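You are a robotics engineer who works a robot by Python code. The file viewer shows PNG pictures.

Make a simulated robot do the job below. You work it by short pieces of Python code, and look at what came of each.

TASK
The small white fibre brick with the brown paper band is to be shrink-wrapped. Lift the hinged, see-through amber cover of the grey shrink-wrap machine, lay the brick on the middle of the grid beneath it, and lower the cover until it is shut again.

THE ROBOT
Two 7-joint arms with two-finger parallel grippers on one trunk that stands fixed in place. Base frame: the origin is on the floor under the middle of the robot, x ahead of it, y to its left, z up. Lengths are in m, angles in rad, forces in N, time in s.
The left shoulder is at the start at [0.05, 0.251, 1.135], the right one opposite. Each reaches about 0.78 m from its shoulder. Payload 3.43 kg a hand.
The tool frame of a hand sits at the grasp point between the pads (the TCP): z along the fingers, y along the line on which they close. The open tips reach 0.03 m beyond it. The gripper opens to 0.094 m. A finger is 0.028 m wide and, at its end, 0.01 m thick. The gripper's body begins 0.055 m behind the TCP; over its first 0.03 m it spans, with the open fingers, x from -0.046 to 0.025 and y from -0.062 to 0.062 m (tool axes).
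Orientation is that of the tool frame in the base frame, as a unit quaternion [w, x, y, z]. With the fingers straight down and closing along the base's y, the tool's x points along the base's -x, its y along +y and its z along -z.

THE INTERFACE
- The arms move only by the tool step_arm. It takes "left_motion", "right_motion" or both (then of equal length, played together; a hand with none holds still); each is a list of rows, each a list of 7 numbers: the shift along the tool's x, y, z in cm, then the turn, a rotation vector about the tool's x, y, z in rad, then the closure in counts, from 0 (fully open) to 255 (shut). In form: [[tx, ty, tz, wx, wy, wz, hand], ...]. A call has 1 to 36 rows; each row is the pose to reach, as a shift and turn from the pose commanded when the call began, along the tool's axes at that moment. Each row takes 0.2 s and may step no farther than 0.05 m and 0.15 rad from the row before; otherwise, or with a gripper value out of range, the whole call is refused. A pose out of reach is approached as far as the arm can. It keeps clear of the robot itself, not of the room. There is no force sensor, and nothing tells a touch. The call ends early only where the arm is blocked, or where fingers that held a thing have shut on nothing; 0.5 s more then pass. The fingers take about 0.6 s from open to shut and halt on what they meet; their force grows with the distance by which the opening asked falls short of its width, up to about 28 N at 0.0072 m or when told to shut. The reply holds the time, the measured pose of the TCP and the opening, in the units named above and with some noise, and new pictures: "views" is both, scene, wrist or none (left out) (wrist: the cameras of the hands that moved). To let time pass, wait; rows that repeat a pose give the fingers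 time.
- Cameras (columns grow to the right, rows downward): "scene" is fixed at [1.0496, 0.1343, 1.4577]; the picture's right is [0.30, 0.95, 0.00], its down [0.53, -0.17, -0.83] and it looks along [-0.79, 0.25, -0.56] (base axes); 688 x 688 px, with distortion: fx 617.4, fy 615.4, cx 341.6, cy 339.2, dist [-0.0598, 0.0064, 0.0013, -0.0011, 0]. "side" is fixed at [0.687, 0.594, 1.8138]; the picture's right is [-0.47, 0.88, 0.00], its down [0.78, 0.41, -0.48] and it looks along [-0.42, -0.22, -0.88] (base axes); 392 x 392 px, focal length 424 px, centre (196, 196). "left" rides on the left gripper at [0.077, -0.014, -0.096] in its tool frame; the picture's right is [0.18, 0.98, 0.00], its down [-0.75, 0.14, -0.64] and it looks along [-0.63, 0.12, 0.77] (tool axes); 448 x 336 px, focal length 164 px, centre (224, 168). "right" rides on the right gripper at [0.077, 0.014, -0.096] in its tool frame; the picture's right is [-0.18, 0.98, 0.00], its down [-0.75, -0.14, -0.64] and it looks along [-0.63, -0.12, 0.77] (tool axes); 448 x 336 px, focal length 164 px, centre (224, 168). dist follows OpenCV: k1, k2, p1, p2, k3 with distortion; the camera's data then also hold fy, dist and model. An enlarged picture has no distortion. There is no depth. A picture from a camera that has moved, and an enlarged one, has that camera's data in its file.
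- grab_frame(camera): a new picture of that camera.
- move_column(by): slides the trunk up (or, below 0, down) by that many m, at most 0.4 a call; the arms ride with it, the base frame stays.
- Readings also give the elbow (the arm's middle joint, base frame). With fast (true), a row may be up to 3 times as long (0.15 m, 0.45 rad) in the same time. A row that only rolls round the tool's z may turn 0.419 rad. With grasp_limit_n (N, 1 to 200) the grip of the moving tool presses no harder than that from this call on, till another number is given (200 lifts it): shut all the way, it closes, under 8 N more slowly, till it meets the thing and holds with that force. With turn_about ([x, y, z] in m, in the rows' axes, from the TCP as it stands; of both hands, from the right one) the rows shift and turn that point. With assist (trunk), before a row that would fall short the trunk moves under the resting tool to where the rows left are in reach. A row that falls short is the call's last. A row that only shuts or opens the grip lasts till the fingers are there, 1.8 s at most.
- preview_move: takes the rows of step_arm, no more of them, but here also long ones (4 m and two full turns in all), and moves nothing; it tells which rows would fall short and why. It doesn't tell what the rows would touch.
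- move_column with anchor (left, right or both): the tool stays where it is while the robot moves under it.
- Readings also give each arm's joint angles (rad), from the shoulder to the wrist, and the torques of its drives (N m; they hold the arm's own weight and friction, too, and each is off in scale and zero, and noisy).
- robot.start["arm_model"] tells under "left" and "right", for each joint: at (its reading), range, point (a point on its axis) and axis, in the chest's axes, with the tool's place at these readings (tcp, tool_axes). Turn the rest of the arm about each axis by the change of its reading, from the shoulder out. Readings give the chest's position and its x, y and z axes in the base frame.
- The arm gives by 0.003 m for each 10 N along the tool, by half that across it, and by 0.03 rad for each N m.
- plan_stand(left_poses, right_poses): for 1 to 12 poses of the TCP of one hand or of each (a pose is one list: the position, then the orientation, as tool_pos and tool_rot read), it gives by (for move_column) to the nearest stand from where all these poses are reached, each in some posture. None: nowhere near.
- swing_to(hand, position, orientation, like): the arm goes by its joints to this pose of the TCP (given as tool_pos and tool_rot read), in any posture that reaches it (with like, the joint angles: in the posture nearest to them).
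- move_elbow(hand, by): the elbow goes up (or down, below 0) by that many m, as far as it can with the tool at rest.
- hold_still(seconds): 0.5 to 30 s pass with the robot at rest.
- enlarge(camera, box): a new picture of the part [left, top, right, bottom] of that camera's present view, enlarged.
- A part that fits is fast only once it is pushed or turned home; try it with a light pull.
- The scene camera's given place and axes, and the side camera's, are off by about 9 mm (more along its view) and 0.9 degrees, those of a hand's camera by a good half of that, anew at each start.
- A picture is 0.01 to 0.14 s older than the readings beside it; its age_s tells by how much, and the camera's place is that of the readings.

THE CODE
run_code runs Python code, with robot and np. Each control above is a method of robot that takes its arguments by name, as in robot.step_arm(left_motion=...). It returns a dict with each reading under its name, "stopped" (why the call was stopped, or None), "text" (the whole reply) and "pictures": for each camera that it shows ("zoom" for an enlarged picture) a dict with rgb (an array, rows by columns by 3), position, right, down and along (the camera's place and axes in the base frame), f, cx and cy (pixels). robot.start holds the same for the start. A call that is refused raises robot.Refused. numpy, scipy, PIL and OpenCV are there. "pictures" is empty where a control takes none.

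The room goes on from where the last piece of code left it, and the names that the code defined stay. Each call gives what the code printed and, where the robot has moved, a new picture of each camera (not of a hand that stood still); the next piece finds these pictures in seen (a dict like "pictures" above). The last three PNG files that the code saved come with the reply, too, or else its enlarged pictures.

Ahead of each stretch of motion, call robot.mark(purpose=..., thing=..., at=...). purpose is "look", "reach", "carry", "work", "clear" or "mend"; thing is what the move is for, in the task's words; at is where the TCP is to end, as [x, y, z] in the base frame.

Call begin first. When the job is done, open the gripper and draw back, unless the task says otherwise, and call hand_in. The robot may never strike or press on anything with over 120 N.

Request:
begin()

```text
The code runs in /workdir/runs/start0.
clock: 0.0
left_tool_pos: [0.187, 0.2873, 1.1902]
left_tool_rot: [0.001, -0.001, 1.0, 0.001]
left_finger_gap: 0.0938
left_joint angles: [0.456, 2.234, 0.428, 2.272, -0.489, 1.742, -2.344]
left_joint torques: [1.13, 4.92, 2.43, -4.11, 0.03, 0.0, -0.02]
left_elbow: [-0.0168, 0.4777, 1.3138]
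right_tool_pos: [0.3354, 0.0555, 1.168]
right_tool_rot: [0.0, -0.001, 1.0, 0.001]
right_finger_gap: 0.0938
right_joint angles: [2.053, -0.037, -1.351, 1.393, -1.117, 1.827, -1.599]
right_joint torques: [10.5, 2.22, 4.59, -1.85, 0.11, -0.08, -0.03]
right_elbow: [0.3106, -0.2204, 1.276]
trunk travel left (down, up): [-0.351, 0.081]
chest position: [0.0003, -0.0002, 1.1356]
chest axes: [[1.0, 0.0004, 0.0], [-0.0004, 1.0, 0.0], [0.0, 0.0, 1.0]]
at 0 s; pictures: scene, right, left, side
```

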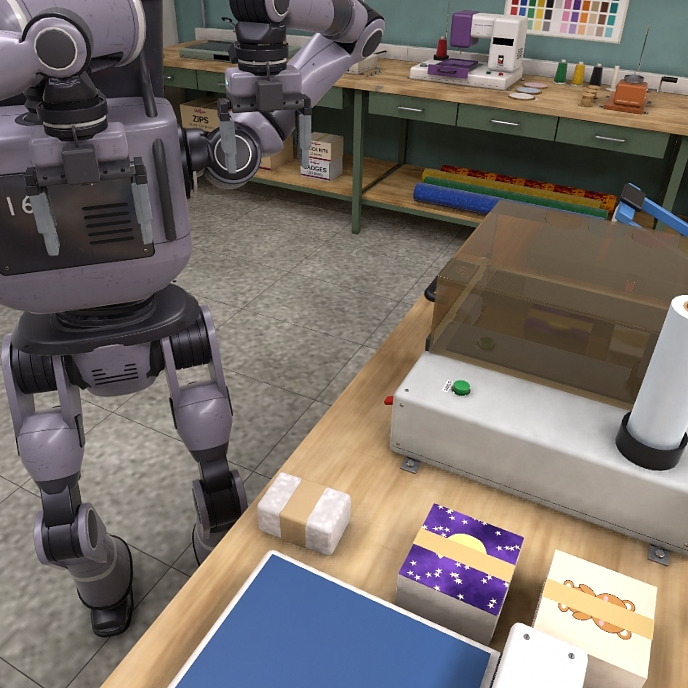

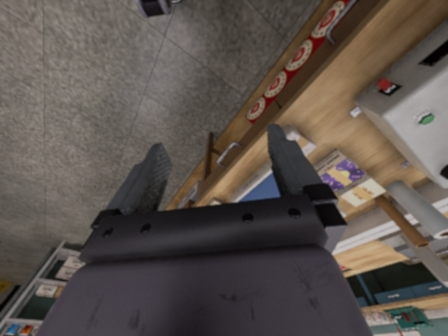

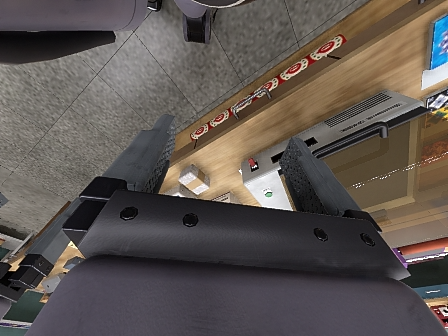

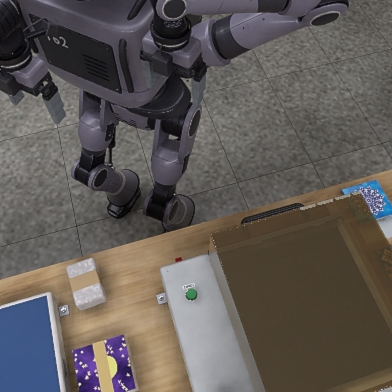

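```python
from PIL import Image
import json
print(robot.start.keys())
print(json.dumps(robot.start['arm_model'],default=lambda o: np.array(o).tolist()))
for k,p in robot.start['pictures'].items():
    print(k,{a:(b if a!='rgb' else b.shape) for a,b in p.items()})
    im=Image.fromarray(p['rgb']); 
Image.fromarray(robot.start['pictures']['side']['rgb']).resize((1176,1176),Image.LANCZOS).save('a.png')
Image.fromarray(robot.start['pictures']['left']['rgb']).resize((1344,1008),Image.LANCZOS).save('b.png')
Image.fromarray(robot.start['pictures']['scene']['rgb']).resize((1376,1376),Image.LANCZOS).save('c.png')
```

```text
dict_keys(['stopped', 'text', 'clock', 'left_tool_pos', 'left_tool_rot', 'left_finger_gap', 'left_joint angles', 'left_joint torques', 'left_elbow', 'right_tool_pos', 'right_tool_rot', 'right_finger_gap', 'right_joint angles', 'right_joint torques', 'right_elbow', 'trunk travel left (down, up)', 'chest position', 'chest axes', 'pictures', 'arm_model'])
{"left": {"at": [0.45483, 2.23455, 0.42726, 2.27312, -0.48782, 1.74201, -2.34433], "range": [[-1.15192, 2.96706], [-0.40143, 2.56563], [-2.56563, 2.56563], [0.03491, 2.51327], [-2.86234, 2.86234], [-2.00713, 2.00713], [-3.00197, 3.00197]], "point": [[0.05, 0.1867, 0.0], [0.05, 0.2511, 0.0], [0.0258, 0.3215, 0.0494], [-0.0171, 0.4804, 0.1786], [0.0511, 0.4243, 0.2118], [0.1861, 0.2865, 0.2453], [0.1861, 0.2865, 0.1903]], "axis": [[0.0, -1.0, 0.0], [0.8984, 0.0, 0.4392], [0.2706, -0.7877, -0.5535], [0.6871, 0.5607, -0.462], [-0.6895, 0.7037, -0.1714], [0.7143, 0.6998, -0.0002], [-0.0005, 0.0009, 1.0]], "slides": [false, false, false, false, false, false, false], "tcp": [0.1862, 0.2863, 0.0553], "tool_axes": [[-1.0, -0.0016, -0.0005], [-0.0016, 1.0, -0.0009], [0.0005, -0.0009, -1.0]]}, "right": {"at": [2.05198, -0.03648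, -1.35176, 1.3926, -1.11684, 1.82806, -1.59925], "range": [[-1.15192, 2.96706], [-0.40143, 2.56563], [-2.56563, 2.56563], [0.03491, 2.51327], [-2.86234, 2.86234], [-2.00713, 2.00713], [-3.00197, 3.00197]], "point": [[0.05, -0.1867, 0.0], [0.05, -0.2511, 0.0], [0.1291, -0.2479, 0.0413], [0.311, -0.2208, 0.1412], [0.3314, -0.1344, 0.1732], [0.3366, 0.0548, 0.2232], [0.3366, 0.0549, 0.1682]], "axis": [[0.0, -1.0, 0.0], [0.4629, 0.0, -0.8864], [0.8858, 0.0365, 0.4626], [-0.4448, -0.2172, 0.8689], [0.0269, 0.9665, 0.2554], [-0.9996, 0.0278, 0.0], [0.0, 0.001, -1.0]], "slides": [false, false, false, false, false, false, false], "tcp": [0.3366, 0.055, 0.0332], "tool_axes": [[-1.0, -0.0007, 0.0], [-0.0007, 1.0, 0.001], [0.0, 0.001, -1.0]]}}
scene {'position': array([1.0496, 0.1343, 1.4577]), 'right': array([0.3031, 0.953 , 0.    ]), 'down': array([ 0.5307, -0.1688, -0.8306]), 'along': array([-0.7915,  0.2518, -0.5569]), 'f': 617.4, 'cx': 341.6, 'cy': 339.2, 'fy': 615.4, 'dist': array([-0.0598,  0.0064,  0.0013, -0.0011,  0.    ]), 'model': 'radial', 'age_s': 0.062, 'rgb': (688, 688, 3)}
right {'position': array([0.2597, 0.0679, 1.2655]), 'right': array([ 0.1841,  0.9829, -0.    ]), 'down': array([ 0.7532, -0.1411,  0.6426]), 'along': array([ 0.6315, -0.1182, -0.7662]), 'f': 164.4, 'cx': 224.0, 'cy': 168.0, 'age_s': 0.027, 'rgb': (336, 448, 3)}
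left {'position': array([0.1093, 0.2718, 1.2876]), 'right': array([-1.858e-01,  9.826e-01,  4.000e-04]), 'down': array([0.7535, 0.1421, 0.642 ]), 'along': array([ 0.6307,  0.1196, -0.7668]), 'f': 164.4, 'cx': 224.0, 'cy': 168.0, 'age_s': 0.024, 'rgb': (336, 448, 3)}
side {'position': array([0.687 , 0.594 , 1.8138]), 'right': array([-0.4665,  0.8845,  0.    ]), 'down': array([ 0.7782,  0.4105, -0.4753]), 'along': array([-0.4204, -0.2218, -0.8798]), 'f': 424.0, 'cx': 196.0, 'cy': 196.0, 'age_s': 0.077, 'rgb': (392, 392, 3)}
at 0 s; pictures: a.png, b.png, c.png
```

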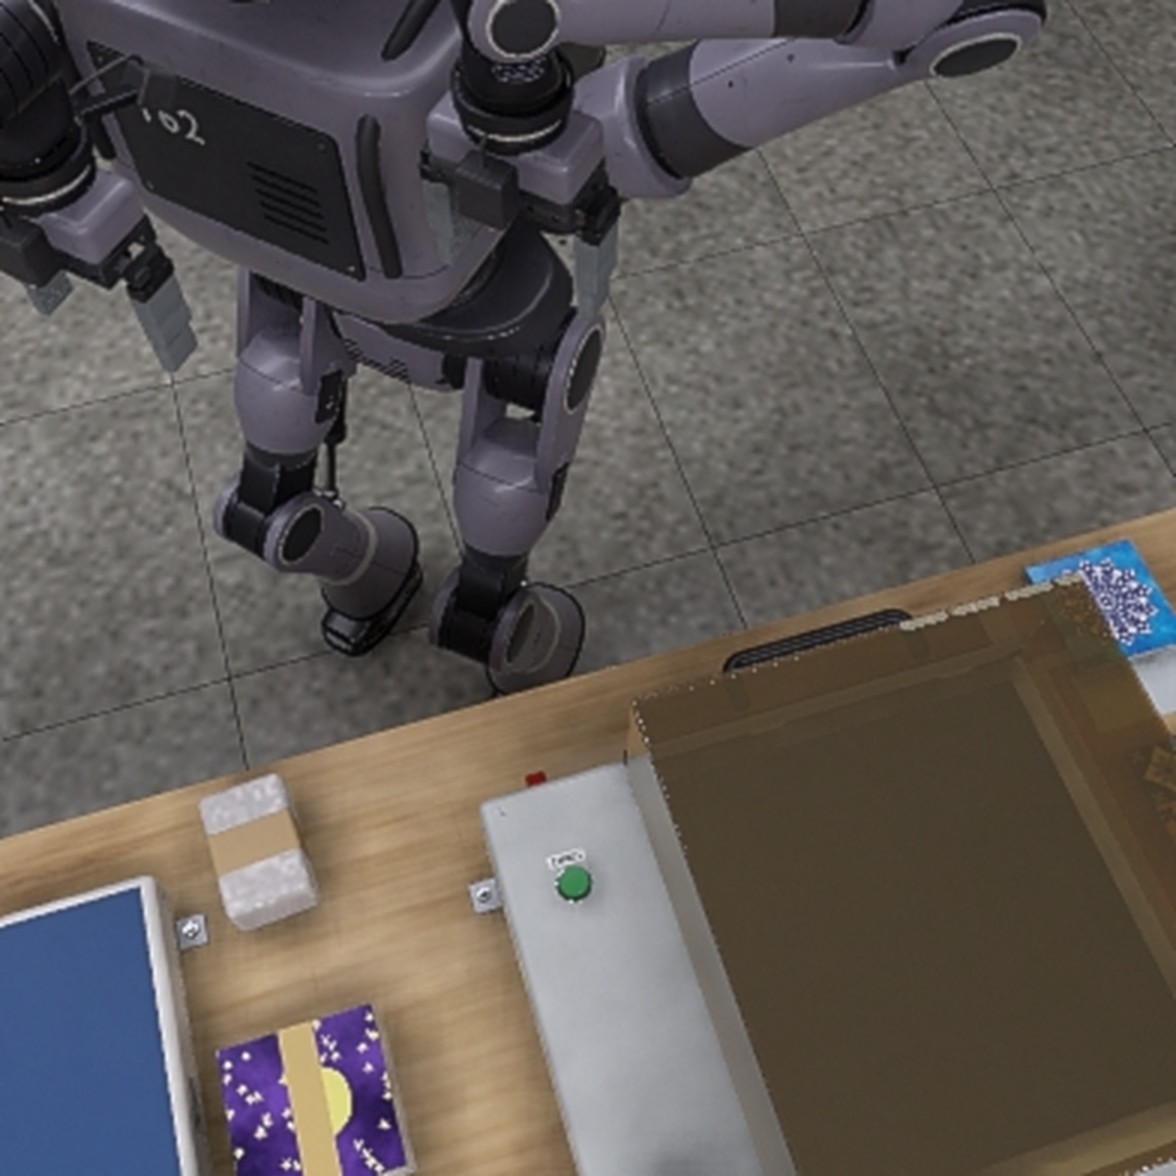

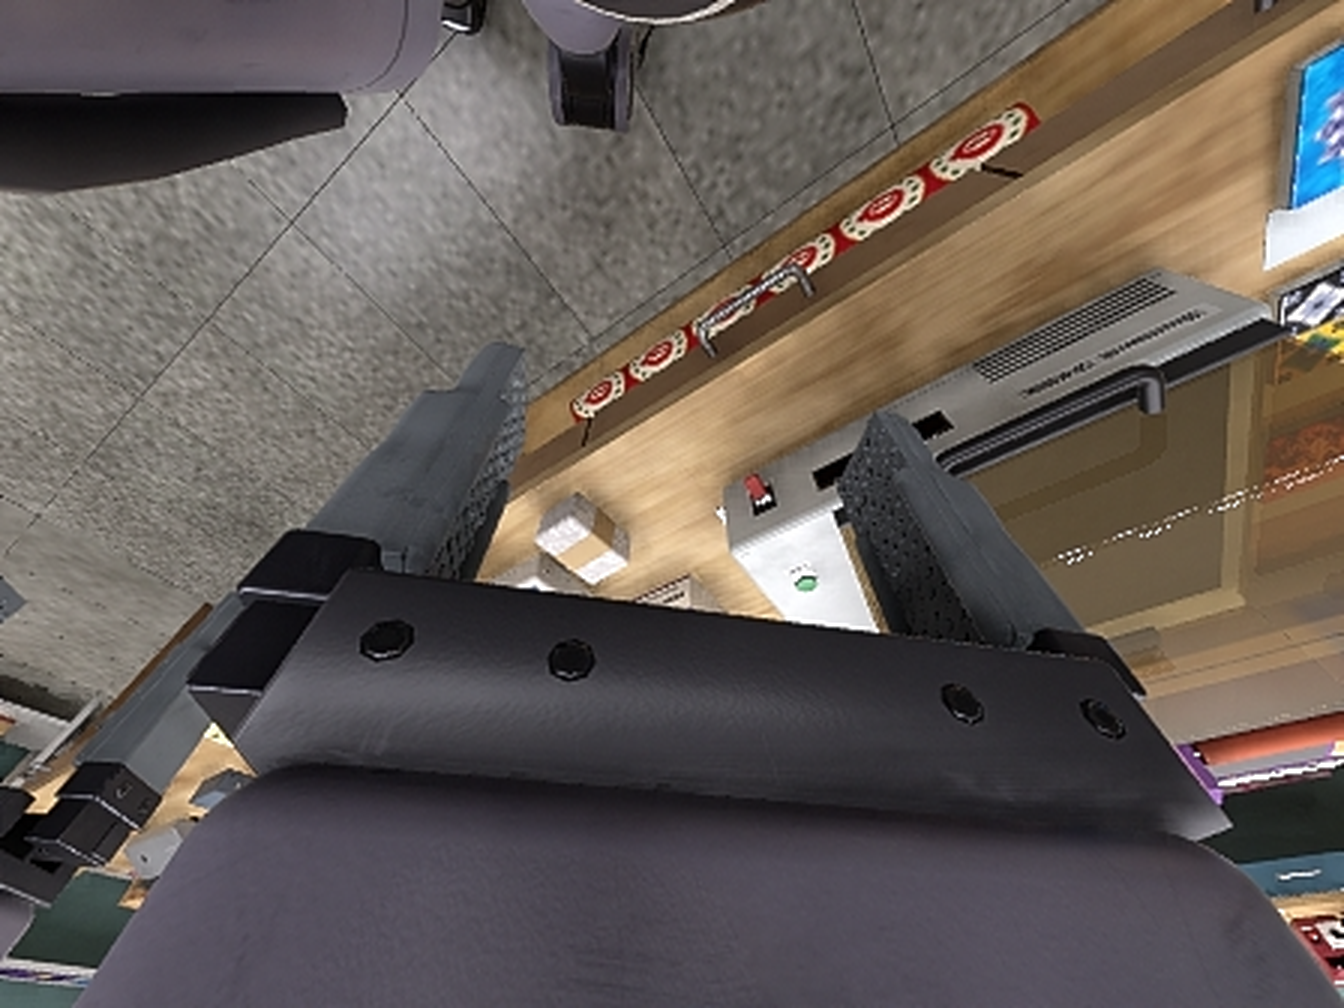

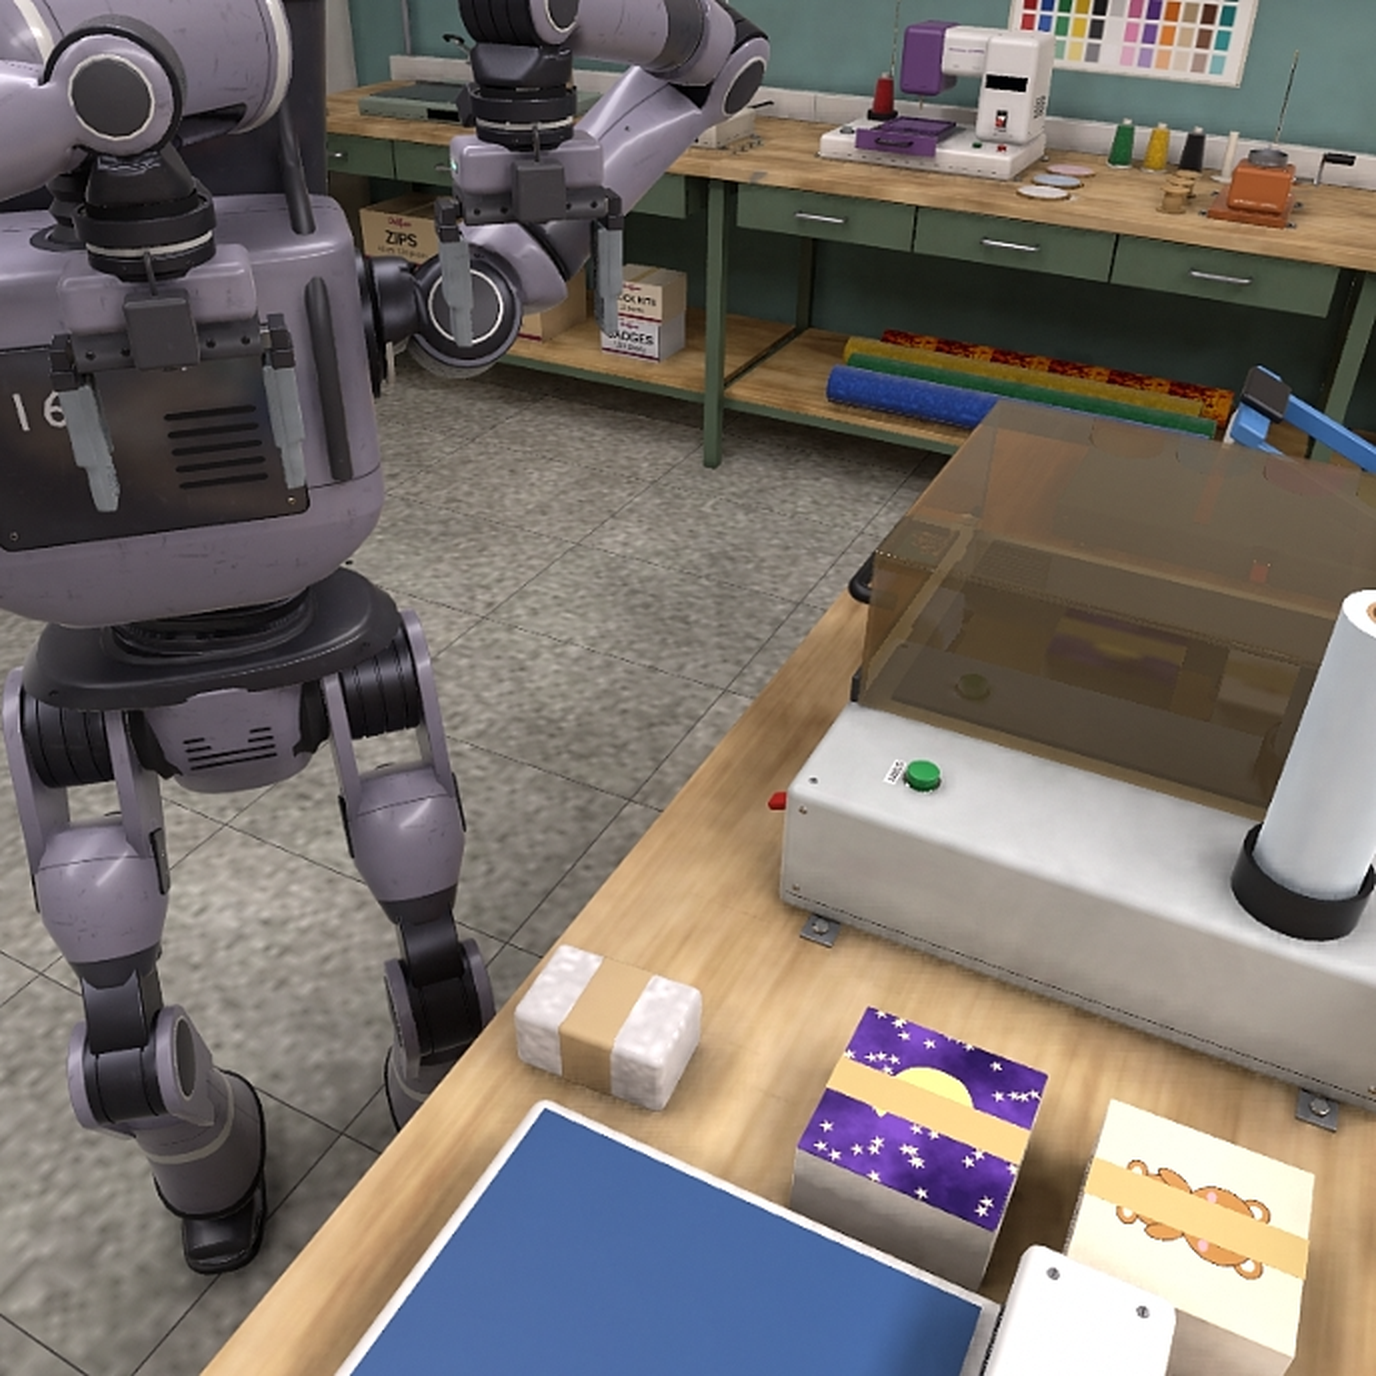

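```python
import cv2
Z={}
def zoom(name,cam,box):
    r=robot.enlarge(camera=cam,box=box)
    p=r['pictures']['zoom']; Z[name]=p
    Image.fromarray(p['rgb']).save(name+'.png')
    print(name,{a:(b if a!='rgb' else b.shape) for a,b in p.items()})
    return p
zoom('L1','left',[230,70,448,230])
zoom('S1','side',[150,160,392,392])
zoom('C1','scene',[380,180,688,490])
```

```text
L1 {'position': array([0.1093, 0.2718, 1.2876]), 'right': array([-1.858e-01,  9.826e-01,  4.000e-04]), 'down': array([0.7535, 0.1421, 0.642 ]), 'along': array([ 0.6307,  0.1196, -0.7668]), 'f': 337.8, 'cx': -12.3, 'cy': 205.0, 'age_s': 0.024, 'rgb': (336, 448, 3)}
S1 {'position': array([0.687 , 0.594 , 1.8138]), 'right': array([-0.4665,  0.8845,  0.    ]), 'down': array([ 0.7782,  0.4105, -0.4753]), 'along': array([-0.4204, -0.2218, -0.8798]), 'f': 686.8, 'cx': 74.5, 'cy': 74.5, 'age_s': 0.077, 'rgb': (392, 392, 3)}
C1 {'position': array([1.0496, 0.1343, 1.4577]), 'right': array([0.3031, 0.953 , 0.    ]), 'down': array([ 0.5307, -0.1688, -0.8306]), 'along': array([-0.7915,  0.2518, -0.5569]), 'f': 1332.7, 'cx': -81.3, 'cy': 354.2, 'age_s': 0.062, 'rgb': (688, 688, 3)}
at 0 s; pictures: L1.png, S1.png, C1.png
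```

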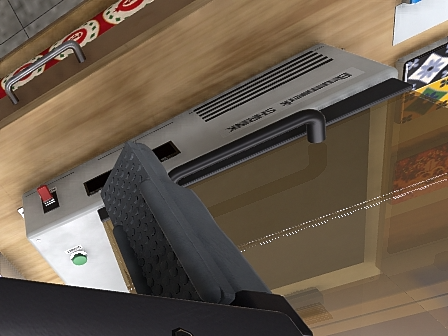

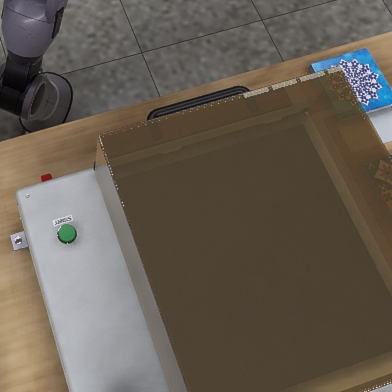

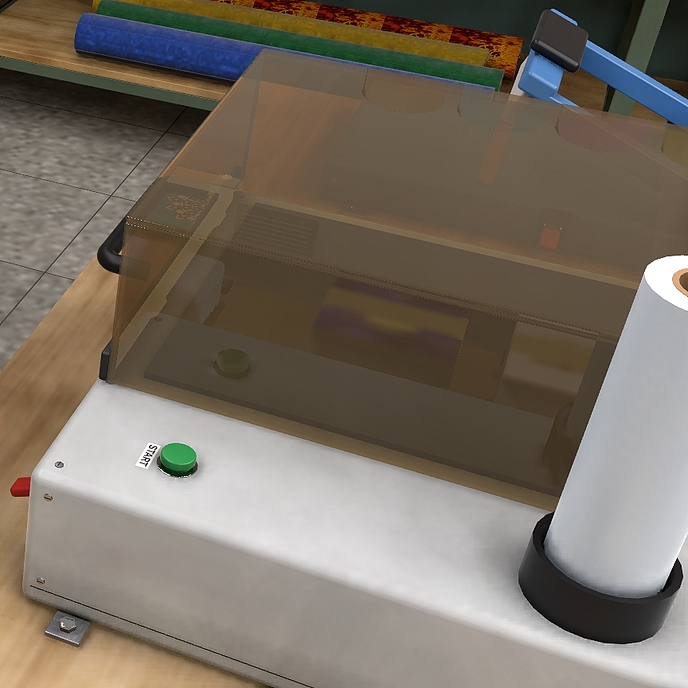

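```python
np.set_printoptions(precision=4,suppress=True)
def ray(p,u,v):
    fy=p.get('fy',p['f'])
    if 'dist' in p and p['dist'] is not None:
        K=np.array([[p['f'],0,p['cx']],[0,fy,p['cy']],[0,0,1]])
        x,y=cv2.undistortPoints(np.array([[[u,v]]],float),K,np.array(p['dist'],float))[0,0]
    else:
        x=(u-p['cx'])/p['f']; y=(v-p['cy'])/fy
    d=np.array(p['along'])+x*np.array(p['right'])+y*np.array(p['down'])
    return np.array(p['position']),d/np.linalg.norm(d)
def proj(p,X):
    d=np.array(X)-p['position']
    c=np.array([d@p['right'],d@p['down'],d@p['along']])
    fy=p.get('fy',p['f'])
    if 'dist' in p and p['dist'] is not None:
        K=np.array([[p['f'],0,p['cx']],[0,fy,p['cy']],[0,0,1]])
        return cv2.projectPoints(c[None,None],np.zeros(3),np.zeros(3),K,np.array(p['dist'],float))[0][0,0]
    return np.array([p['cx']+p['f']*c[0]/c[2],p['cy']+fy*c[1]/c[2]])
def tri(*obs):
    A=np.zeros((3,3));b=np.zeros(3);rs=[]
    for p,u,v in obs:
        o,d=ray(p,u,v);M=np.eye(3)-np.outer(d,d);A+=M;b+=M@o;rs.append((o,M))
    X=np.linalg.solve(A,b)
    return X,[round(float(np.linalg.norm(M@(X-o)))*1000,1) for o,M in rs]
def onz(p,u,v,z):
    o,d=ray(p,u,v);return o+d*(z-o[2])/d[2]
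P0=robot.start['pictures'];sc,sd,lf,rt=P0['scene'],P0['side'],P0['left'],P0['right']
L1,S1,C1=Z['L1'],Z['S1'],Z['C1']
print('button',tri((L1,79.5,259),(S1,66.5,233),(C1,178,456),(rt,427,119)))
print('button',tri((S1,66.5,233),(C1,178,456)))
print('button',tri((L1,79.5,259),(C1,178,456)))
print('button',tri((L1,79.5,259),(S1,66.5,233)))
print('cover top front right',tri((S1,100,134),(C1,125,218)))
print('cover top front left',tri((S1,340,68),(C1,263,47)))
print('cover bot front right',tri((S1,97,170),(C1,108,383),(L1,103,220)))
print('screw',tri((S1,27,196),(C1,59,465)))
print('foot',tri((S1,17,240),(C1,67,624)))
print('brick',tri((sd,277/3,772/3),(sc,565/2,946/2)),tri((sd,197/3,800/3),(sc,514/2,1014/2)),tri((sd,232/3,920/3),(sc,662/2,1062/2)),tri((sd,316/3,890/3),(sc,703/2,988/2)))
zoom('S2','side',[50,245,125,320])
zoom('C2','scene',[245,455,365,575])
zoom('S3','side',[230,180,315,265])
```

```text
button (array([0.4787, 0.4779, 0.9381]), [8.8, 5.4, 9.9, 14.3])
button (array([0.4848, 0.477 , 0.9541]), [3.2, 3.2])
button (array([0.4747, 0.486 , 0.9418]), [0.9, 0.9])
button (array([0.4765, 0.4787, 0.9427]), [6.6, 6.6])
cover top front right (array([0.3915, 0.4735, 1.0716]), [3.9, 3.9])
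cover top front left (array([0.1767, 0.6931, 1.077 ]), [1.9, 1.9])
cover bot front right (array([0.3875, 0.4769, 0.9467]), [7.2, 4.3, 7.4])
screw (array([0.4643, 0.4076, 0.9484]), [3.2, 3.2])
foot (array([0.5007, 0.4048, 0.8483]), [2.6, 2.6])
brick (array([0.5001, 0.2273, 0.8864]), [4.0, 4.0]) (array([0.5467, 0.1862, 0.8876]), [3.2, 3.2]) (array([0.6079, 0.2609, 0.8871]), [1.5, 1.5]) (array([0.5606, 0.3015, 0.8847]), [1.1, 1.1])
S2 {'position': array([0.687 , 0.594 , 1.8138]), 'right': array([-0.4665,  0.8845,  0.    ]), 'down': array([ 0.7782,  0.4105, -0.4753]), 'along': array([-0.4204, -0.2218, -0.8798]), 'f': 2215.9, 'cx': 763.1, 'cy': -256.1, 'age_s': 0.077, 'rgb': (392, 392, 3)}
C2 {'position': array([1.0496, 0.1343, 1.4577]), 'right': array([0.3031, 0.953 , 0.    ]), 'down': array([ 0.5307, -0.1688, -0.8306]), 'along': array([-0.7915,  0.2518, -0.5569]), 'f': 3474.8, 'cx': 551.2, 'cy': -654.7, 'age_s': 0.062, 'rgb': (688, 688, 3)}
S3 {'position': array([0.687 , 0.594 , 1.8138]), 'right': array([-0.4665,  0.8845,  0.    ]), 'down': array([ 0.7782,  0.4105, -0.4753]), 'along': array([-0.4204, -0.2218, -0.8798]), 'f': 1955.2, 'cx': -156.8, 'cy': 73.8, 'age_s': 0.077, 'rgb': (392, 392, 3)}
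at 0 s; pictures: S2.png, C2.png, S3.png
```

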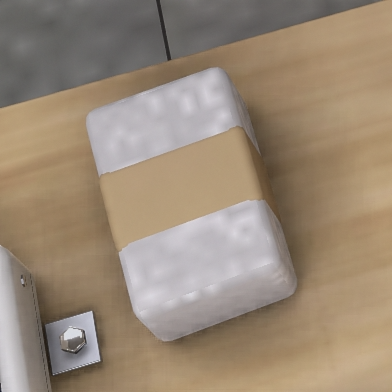

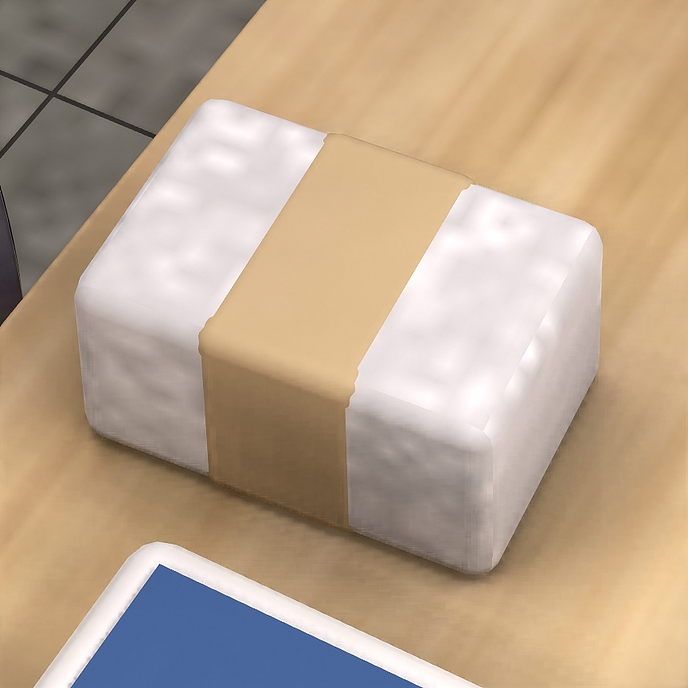

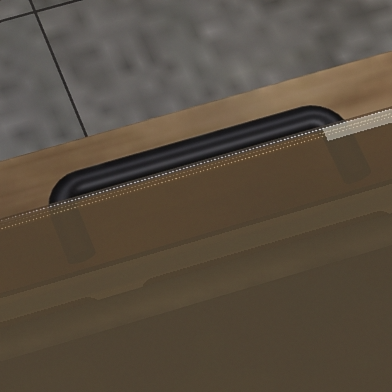

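```python
zoom('C3','scene',[20,130,170,280])
zoom('C4','scene',[200,60,330,190])
zoom('S4','side',[0,50,85,135])
zoom('S5','side',[135,35,215,115])
Image.fromarray(np.hstack([Z['S4']['rgb'],Z['S5']['rgb']])).resize((1568,784),Image.LANCZOS).save('a.png')
Image.fromarray(Z['C3']['rgb']).save('b.png');Image.fromarray(Z['C4']['rgb']).save('c.png')
```

```text
C3 {'position': array([1.0496, 0.1343, 1.4577]), 'right': array([0.3031, 0.953 , 0.    ]), 'down': array([ 0.5307, -0.1688, -0.8306]), 'along': array([-0.7915,  0.2518, -0.5569]), 'f': 2713.7, 'cx': 1445.5, 'cy': 948.0, 'age_s': 0.062, 'rgb': (688, 688, 3)}
C4 {'position': array([1.0496, 0.1343, 1.4577]), 'right': array([0.3031, 0.953 , 0.    ]), 'down': array([ 0.5307, -0.1688, -0.8306]), 'along': array([-0.7915,  0.2518, -0.5569]), 'f': 3155.7, 'cx': 740.9, 'cy': 1456.4, 'age_s': 0.062, 'rgb': (688, 688, 3)}
S4 {'position': array([0.687 , 0.594 , 1.8138]), 'right': array([-0.4665,  0.8845,  0.    ]), 'down': array([ 0.7782,  0.4105, -0.4753]), 'along': array([-0.4204, -0.2218, -0.8798]), 'f': 1955.2, 'cx': 903.9, 'cy': 673.3, 'age_s': 0.077, 'rgb': (392, 392, 3)}
S5 {'position': array([0.687 , 0.594 , 1.8138]), 'right': array([-0.4665,  0.8845,  0.    ]), 'down': array([ 0.7782,  0.4105, -0.4753]), 'along': array([-0.4204, -0.2218, -0.8798]), 'f': 2077.4, 'cx': 298.9, 'cy': 788.9, 'age_s': 0.077, 'rgb': (392, 392, 3)}
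at 0 s; pictures: a.png, b.png, c.png
```

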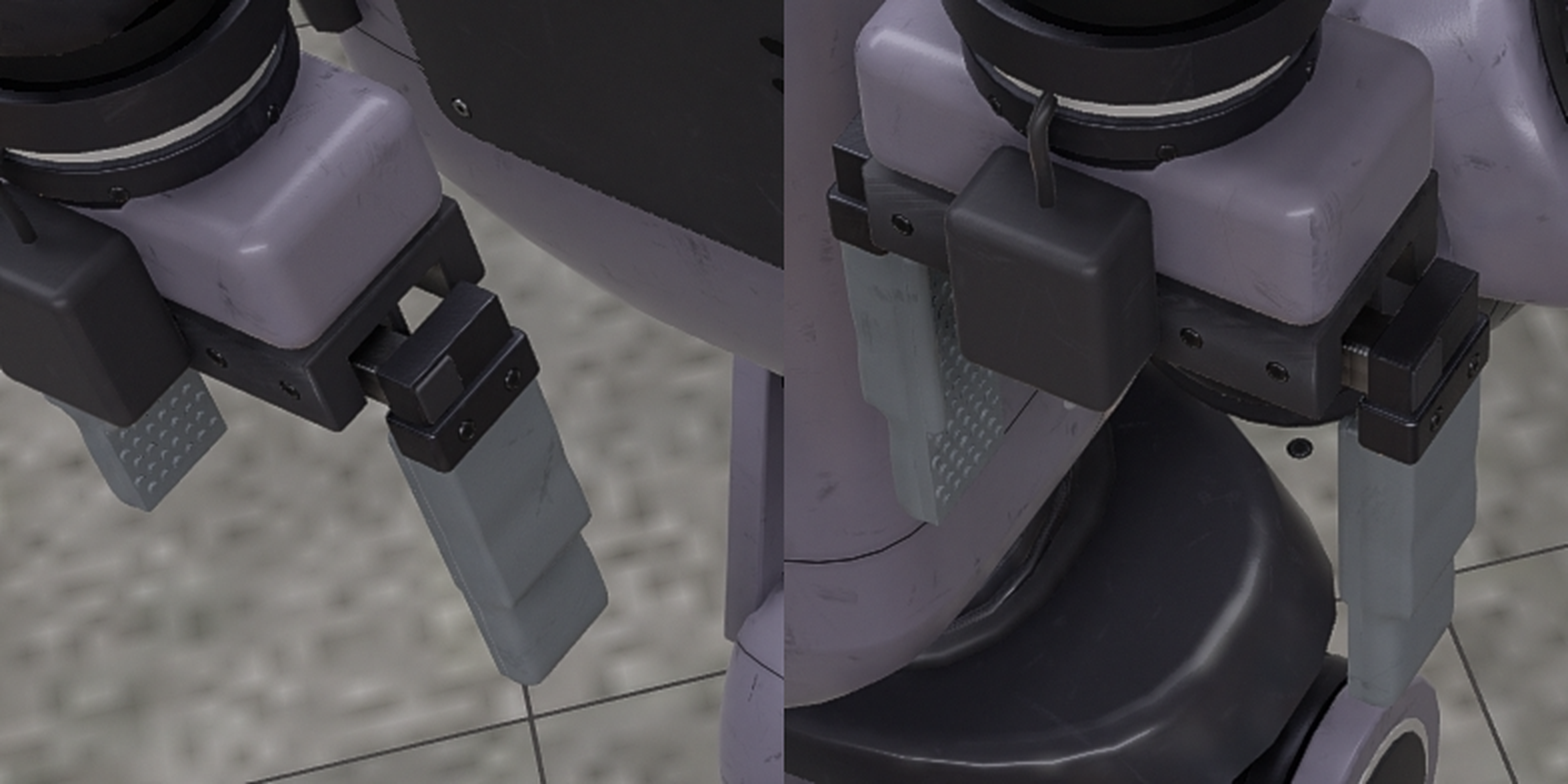

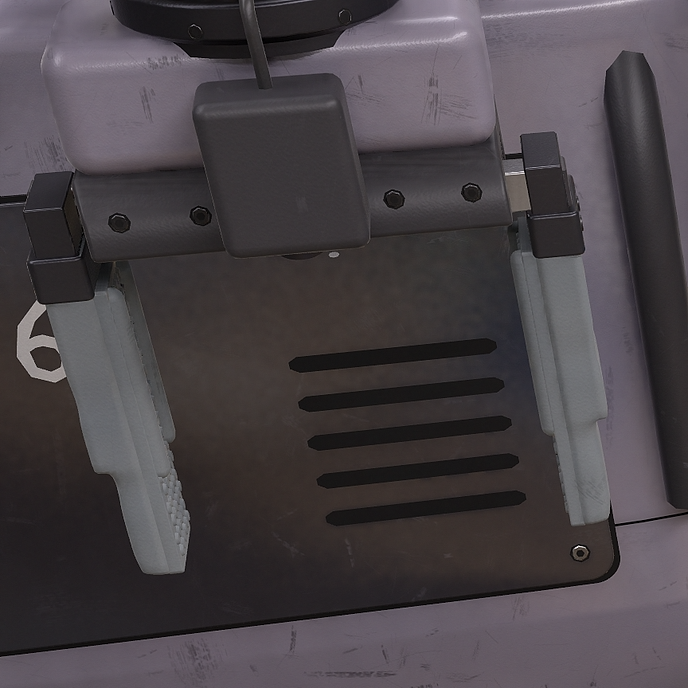

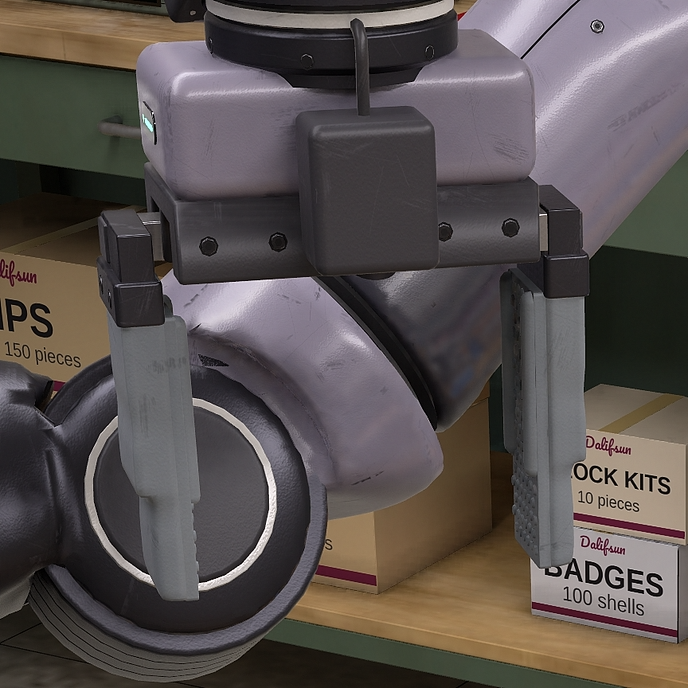

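```python
zoom('L2','left',[165,140,290,234])
zoom('L3','left',[340,85,448,166])
zoom('R1','right',[300,70,448,210])
for n,f in (('L2','a'),('L3','b'),('R1','c')):
    Image.fromarray(Z[n]['rgb']).resize((896,672),Image.LANCZOS).save(f+'.png')
```

```text
L2 {'position': array([0.1093, 0.2718, 1.2876]), 'right': array([-0.1858,  0.9826,  0.0004]), 'down': array([0.7535, 0.1421, 0.642 ]), 'along': array([ 0.6307,  0.1196, -0.7668]), 'f': 587.6, 'cx': 211.5, 'cy': 100.1, 'age_s': 0.024, 'rgb': (336, 448, 3)}
L3 {'position': array([0.1093, 0.2718, 1.2876]), 'right': array([-0.1858,  0.9826,  0.0004]), 'down': array([0.7535, 0.1421, 0.642 ]), 'along': array([ 0.6307,  0.1196, -0.7668]), 'f': 681.9, 'cx': -481.2, 'cy': 344.3, 'age_s': 0.024, 'rgb': (336, 448, 3)}
R1 {'position': array([0.2597, 0.0679, 1.2655]), 'right': array([ 0.1841,  0.9829, -0.    ]), 'down': array([ 0.7532, -0.1411,  0.6426]), 'along': array([ 0.6315, -0.1182, -0.7662]), 'f': 394.5, 'cx': -89.6, 'cy': 235.2, 'age_s': 0.027, 'rgb': (336, 448, 3)}
at 0 s; pictures: a.png, b.png, c.png
```

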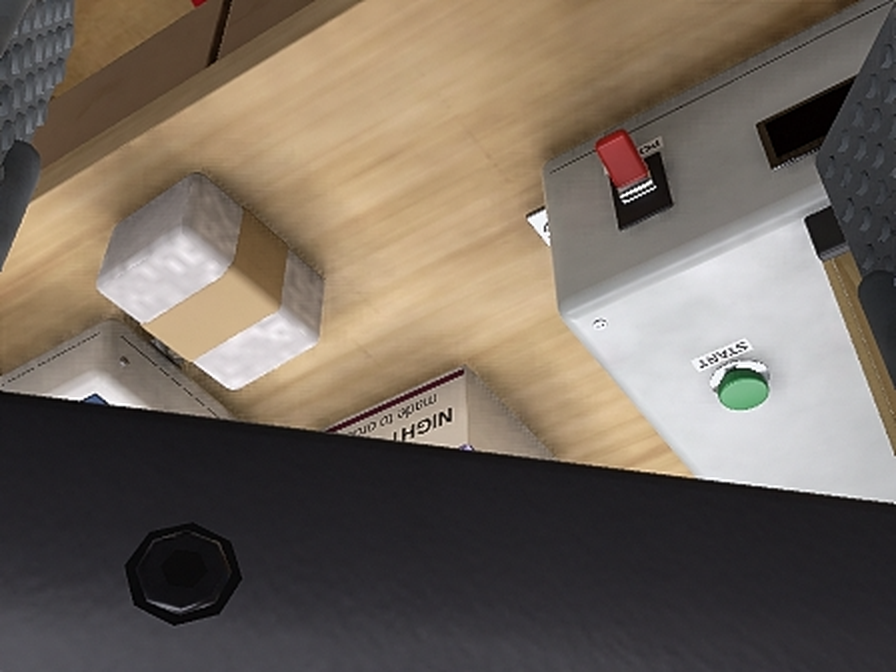

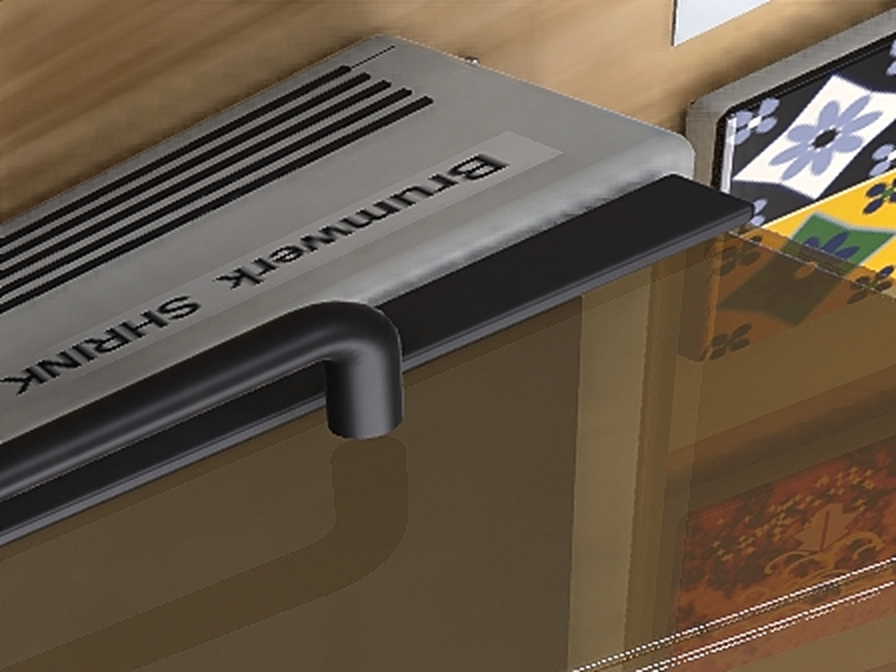

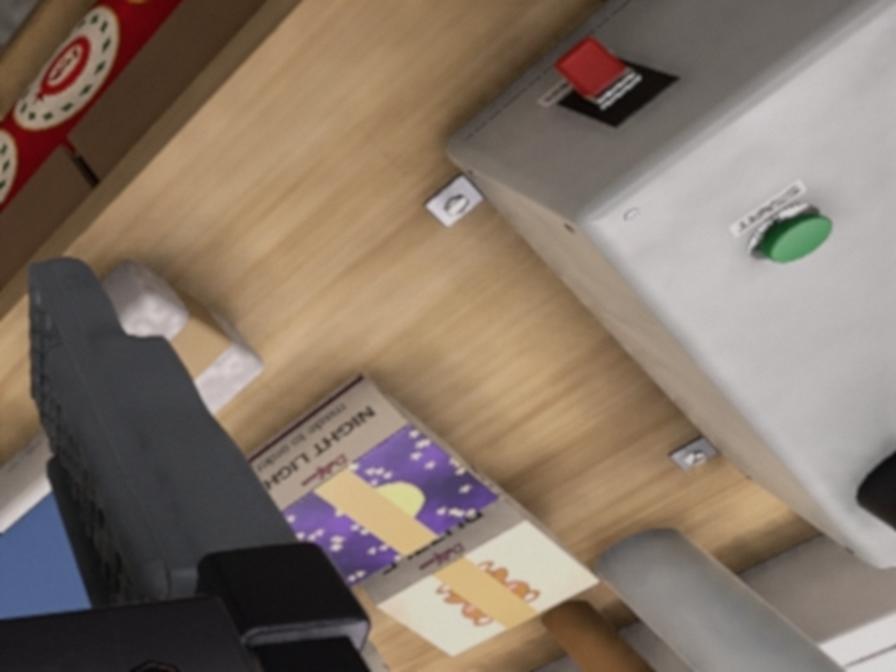

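```python
from scipy.spatial.transform import Rotation as Rot, Slerp
from scipy.optimize import least_squares
def Rq(q): return Rot.from_quat([q[1],q[2],q[3],q[0]]).as_matrix()
def qR(R):
    q=Rot.from_matrix(R).as_quat();return [float(q[3]),float(q[0]),float(q[1]),float(q[2])]
st=robot.start
def tool(r,h): return np.array(r[h+'_tool_pos']),Rq(r[h+'_tool_rot'])
for n in Z:
    Z[n]['cam']={'L':'left','R':'right','S':'side','C':'scene'}[n[0]]
for n in P0: P0[n]['cam']=n
cams=['scene','side','left','right']
def corr(p,th=None):
    th=TH if th is None else th
    t=th[cams.index(p['cam'])*6:][:6]
    M=np.array([p['right'],p['down'],p['along']]).T
    M2=M@Rot.from_rotvec(t[3:]).as_matrix()
    q=dict(p);q['position']=p['position']+M@t[:3];q['right'],q['down'],q['along']=M2.T
    return q
def tp(r,h,v):
    p,R=tool(r,h);return p+R@np.array(v)
globals().update(Z)
tipx=-0.0125
known=[(C3,184,572,tp(st,'right',[tipx,-.047,.03])),(C3,571,525,tp(st,'right',[tipx,.047,.03])),
(C4,198,599,tp(st,'left',[tipx,-.047,.03])),(C4,540,567,tp(st,'left',[tipx,.047,.03])),
(S4,75,255.5,tp(st,'right',[tipx,-.047,.03])),(S4,251,339,tp(st,'right',[tipx,.047,.03])),
(S5,76.5,262.5,tp(st,'left',[tipx,-.047,.03])),(S5,282.5,349,tp(st,'left',[tipx,.047,.03]))]
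pts={
'button':[(L2,371.5,195.5),(R1,399,119.5),(S1,66.5,232.5),(C1,178,455)],
'screw':[(L2,300,162),(R1,315.5,107),(S1,27,196),(C1,59,465)],
'foot':[(R1,228,102.5),(S1,17,240),(C1,67,624)],
'foot2':[(R1,348.5,228),(sc,659.5,553.5)],
'ctfr':[(S1,100,134),(C1,125,218)],
'ctfl':[(S1,340,68),(C1,263,47)],
'bandNR':[(S2,100,175),(C2,204,324),(L2,71,162.5)],
'bandFR':[(S2,118,250),(C2,356,378),(L2,96,180.5)],
'bandNL':[(S2,239,126),(C2,327,134),(L2,116.5,132)],
'bandFL':[(S2,259,200),(C2,474,184),(L2,140.5,154)],
'purpNL':[(sd,371/3,1004/3),(sc,869/2,1007/2),(R1,206,212),(L2,234,222.5)],
'purpFL':[(sd,409/3,1166/3),(sc,1049/2,1073/2),(R1,249.5,248)],
}
def fit():
    global TH,X
    names=list(pts)
    x0=np.concatenate([np.zeros(24)]+[tri(*pts[n])[0] for n in names])
    def res(x):
        th=x[:24];r=[]
        for i,c in enumerate(cams):
            s=1 if i<2 else .55
            r+=list(th[i*6:i*6+3]/(np.array([.005,.005,.008])*s))+list(th[i*6+3:i*6+6]/(.009*s))
        def e(p,u,v,Xp,sig):
            o,d=ray(corr(p,th),u,v);w=Xp-o;return list((w-d*(w@d))/sig)
        for p,u,v,Xp in known: r+=e(p,u,v,Xp,.0015)
        for j,n in enumerate(names):
            for p,u,v in pts[n]: r+=e(p,u,v,x[24+3*j:27+3*j],.001)
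        return np.array(r)
    s=least_squares(res,x0)
    TH=s.x[:24];print(TH.reshape(4,6),s.cost)
    X={}
    for n in names:
        X[n],er=tri(*[(corr(p),u,v) for p,u,v in pts[n]]);print(n,X[n],er)
    for p,u,v,Xp in known: print(proj(corr(p),Xp)-[u,v],end=' ')
fit()
```

```text
[[-0.0104  0.0015  0.0011 -0.0112  0.0025 -0.0049]
 [-0.0002 -0.0003  0.0013 -0.0025  0.0066  0.0005]
 [-0.0045 -0.002   0.0052  0.0038 -0.0061 -0.0044]
 [ 0.0042 -0.0011 -0.0074  0.0027  0.0062 -0.0025]] 21.887932716763178
button [0.4768 0.4778 0.9349] [0.5, 0.2, 0.6, 0.5]
screw [0.4557 0.4069 0.927 ] [0.6, 0.5, 0.5, 0.3]
foot [0.4923 0.4046 0.8233] [0.2, 0.3, 0.2]
foot2 [0.7258 0.6406 0.8216] [0.8, 0.8]
ctfr [0.3809 0.4734 1.0529] [0.9, 0.9]
ctfl [0.158  0.6998 1.0547] [1.3, 1.3]
bandNR [0.5587 0.2052 0.8676] [0.3, 0.4, 0.4]
bandFR [0.5819 0.2317 0.8671] [0.7, 1.0, 0.8]
bandNL [0.5113 0.2453 0.8639] [0.2, 0.8, 0.9]
bandFL [0.5357 0.2721 0.8648] [0.1, 0.2, 0.3]
purpNL [0.6081 0.3838 0.8765] [0.9, 0.7, 0.1, 0.7]
purpFL [0.6845 0.462  0.8748] [0.5, 0.7, 1.0]
[5.5865 1.7049] [-3.8363  1.1199] [3.4039 1.1633] [-4.7896 -0.7175] [ 1.1863 -0.3062] [-1.242  -4.8627] [1.519  3.4233] [-2.5537 -0.4214]
at 0 s; pictures: none, as the robot has not moved
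```

```python
ang=np.radians(45)
A=np.array([np.cos(ang),np.sin(ang),0]);B=np.array([-np.sin(ang),np.cos(ang),0]);UP=np.array([0,0,1.])
MF=np.array([A,B,UP])
def m(X): return MF@np.array(X)
def w(a,b,z): return a*A+b*B+z*UP
for n in X: print(n,m(X[n]))
def onplane(p,u,v,n,c):
    o,d=ray(p,u,v);return o+d*(c-o@n)/(d@n)
zoom('S6','side',[312,312,392,392]);zoom('C5','scene',[400,265,510,375]);zoom('L4','left',[290,110,400,192]);zoom('R2','right',[370,10,448,90])
for n in Z: Z[n]['cam']={'L':'left','R':'right','S':'side','C':'scene'}[n[0]]
globals().update(Z)
Image.fromarray(S6['rgb']).resize((784,784),Image.LANCZOS).save('a.png')
Image.fromarray(C5['rgb']).save('b.png')
Image.fromarray(np.hstack([L4['rgb'],R2['rgb']])).resize((1792,672),Image.LANCZOS).save('c.png')
```

```text
button [0.675  0.0007 0.9349]
screw [ 0.6099 -0.0345  0.927 ]
foot [ 0.6342 -0.062   0.8233]
foot2 [ 0.9662 -0.0602  0.8216]
ctfr [0.6041 0.0654 1.0529]
ctfl [0.6066 0.3831 1.0547]
bandNR [ 0.5402 -0.25    0.8676]
bandFR [ 0.5753 -0.2476  0.8671]
bandNL [ 0.535  -0.1881  0.8639]
bandFL [ 0.5712 -0.1864  0.8648]
purpNL [ 0.7013 -0.1586  0.8765]
purpFL [ 0.8107 -0.1573  0.8748]
S6 {'position': array([0.687 , 0.594 , 1.8138]), 'right': array([-0.4665,  0.8845,  0.    ]), 'down': array([ 0.7782,  0.4105, -0.4753]), 'along': array([-0.4204, -0.2218, -0.8798]), 'f': 2077.4, 'cx': -568.4, 'cy': -568.4, 'age_s': 0.077, 'rgb': (392, 392, 3)}
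C5 {'position': array([1.0496, 0.1343, 1.4577]), 'right': array([0.3031, 0.953 , 0.    ]), 'down': array([ 0.5307, -0.1688, -0.8306]), 'along': array([-0.7915,  0.2518, -0.5569]), 'f': 3824.4, 'cx': -361.9, 'cy': 464.5, 'age_s': 0.062, 'rgb': (688, 688, 3)}
L4 {'position': array([0.1093, 0.2718, 1.2876]), 'right': array([-0.1858,  0.9826,  0.0004]), 'down': array([0.7535, 0.1421, 0.642 ]), 'along': array([ 0.6307,  0.1196, -0.7668]), 'f': 669.5, 'cx': -268.8, 'cy': 237.2, 'age_s': 0.024, 'rgb': (336, 448, 3)}
R2 {'position': array([0.2597, 0.0679, 1.2655]), 'right': array([ 0.1841,  0.9829, -0.    ]), 'down': array([ 0.7532, -0.1411,  0.6426]), 'along': array([ 0.6315, -0.1182, -0.7662]), 'f': 690.4, 'cx': -492.8, 'cy': 663.6, 'age_s': 0.027, 'rgb': (336, 448, 3)}
at 0 s; pictures: a.png, b.png, c.png
```

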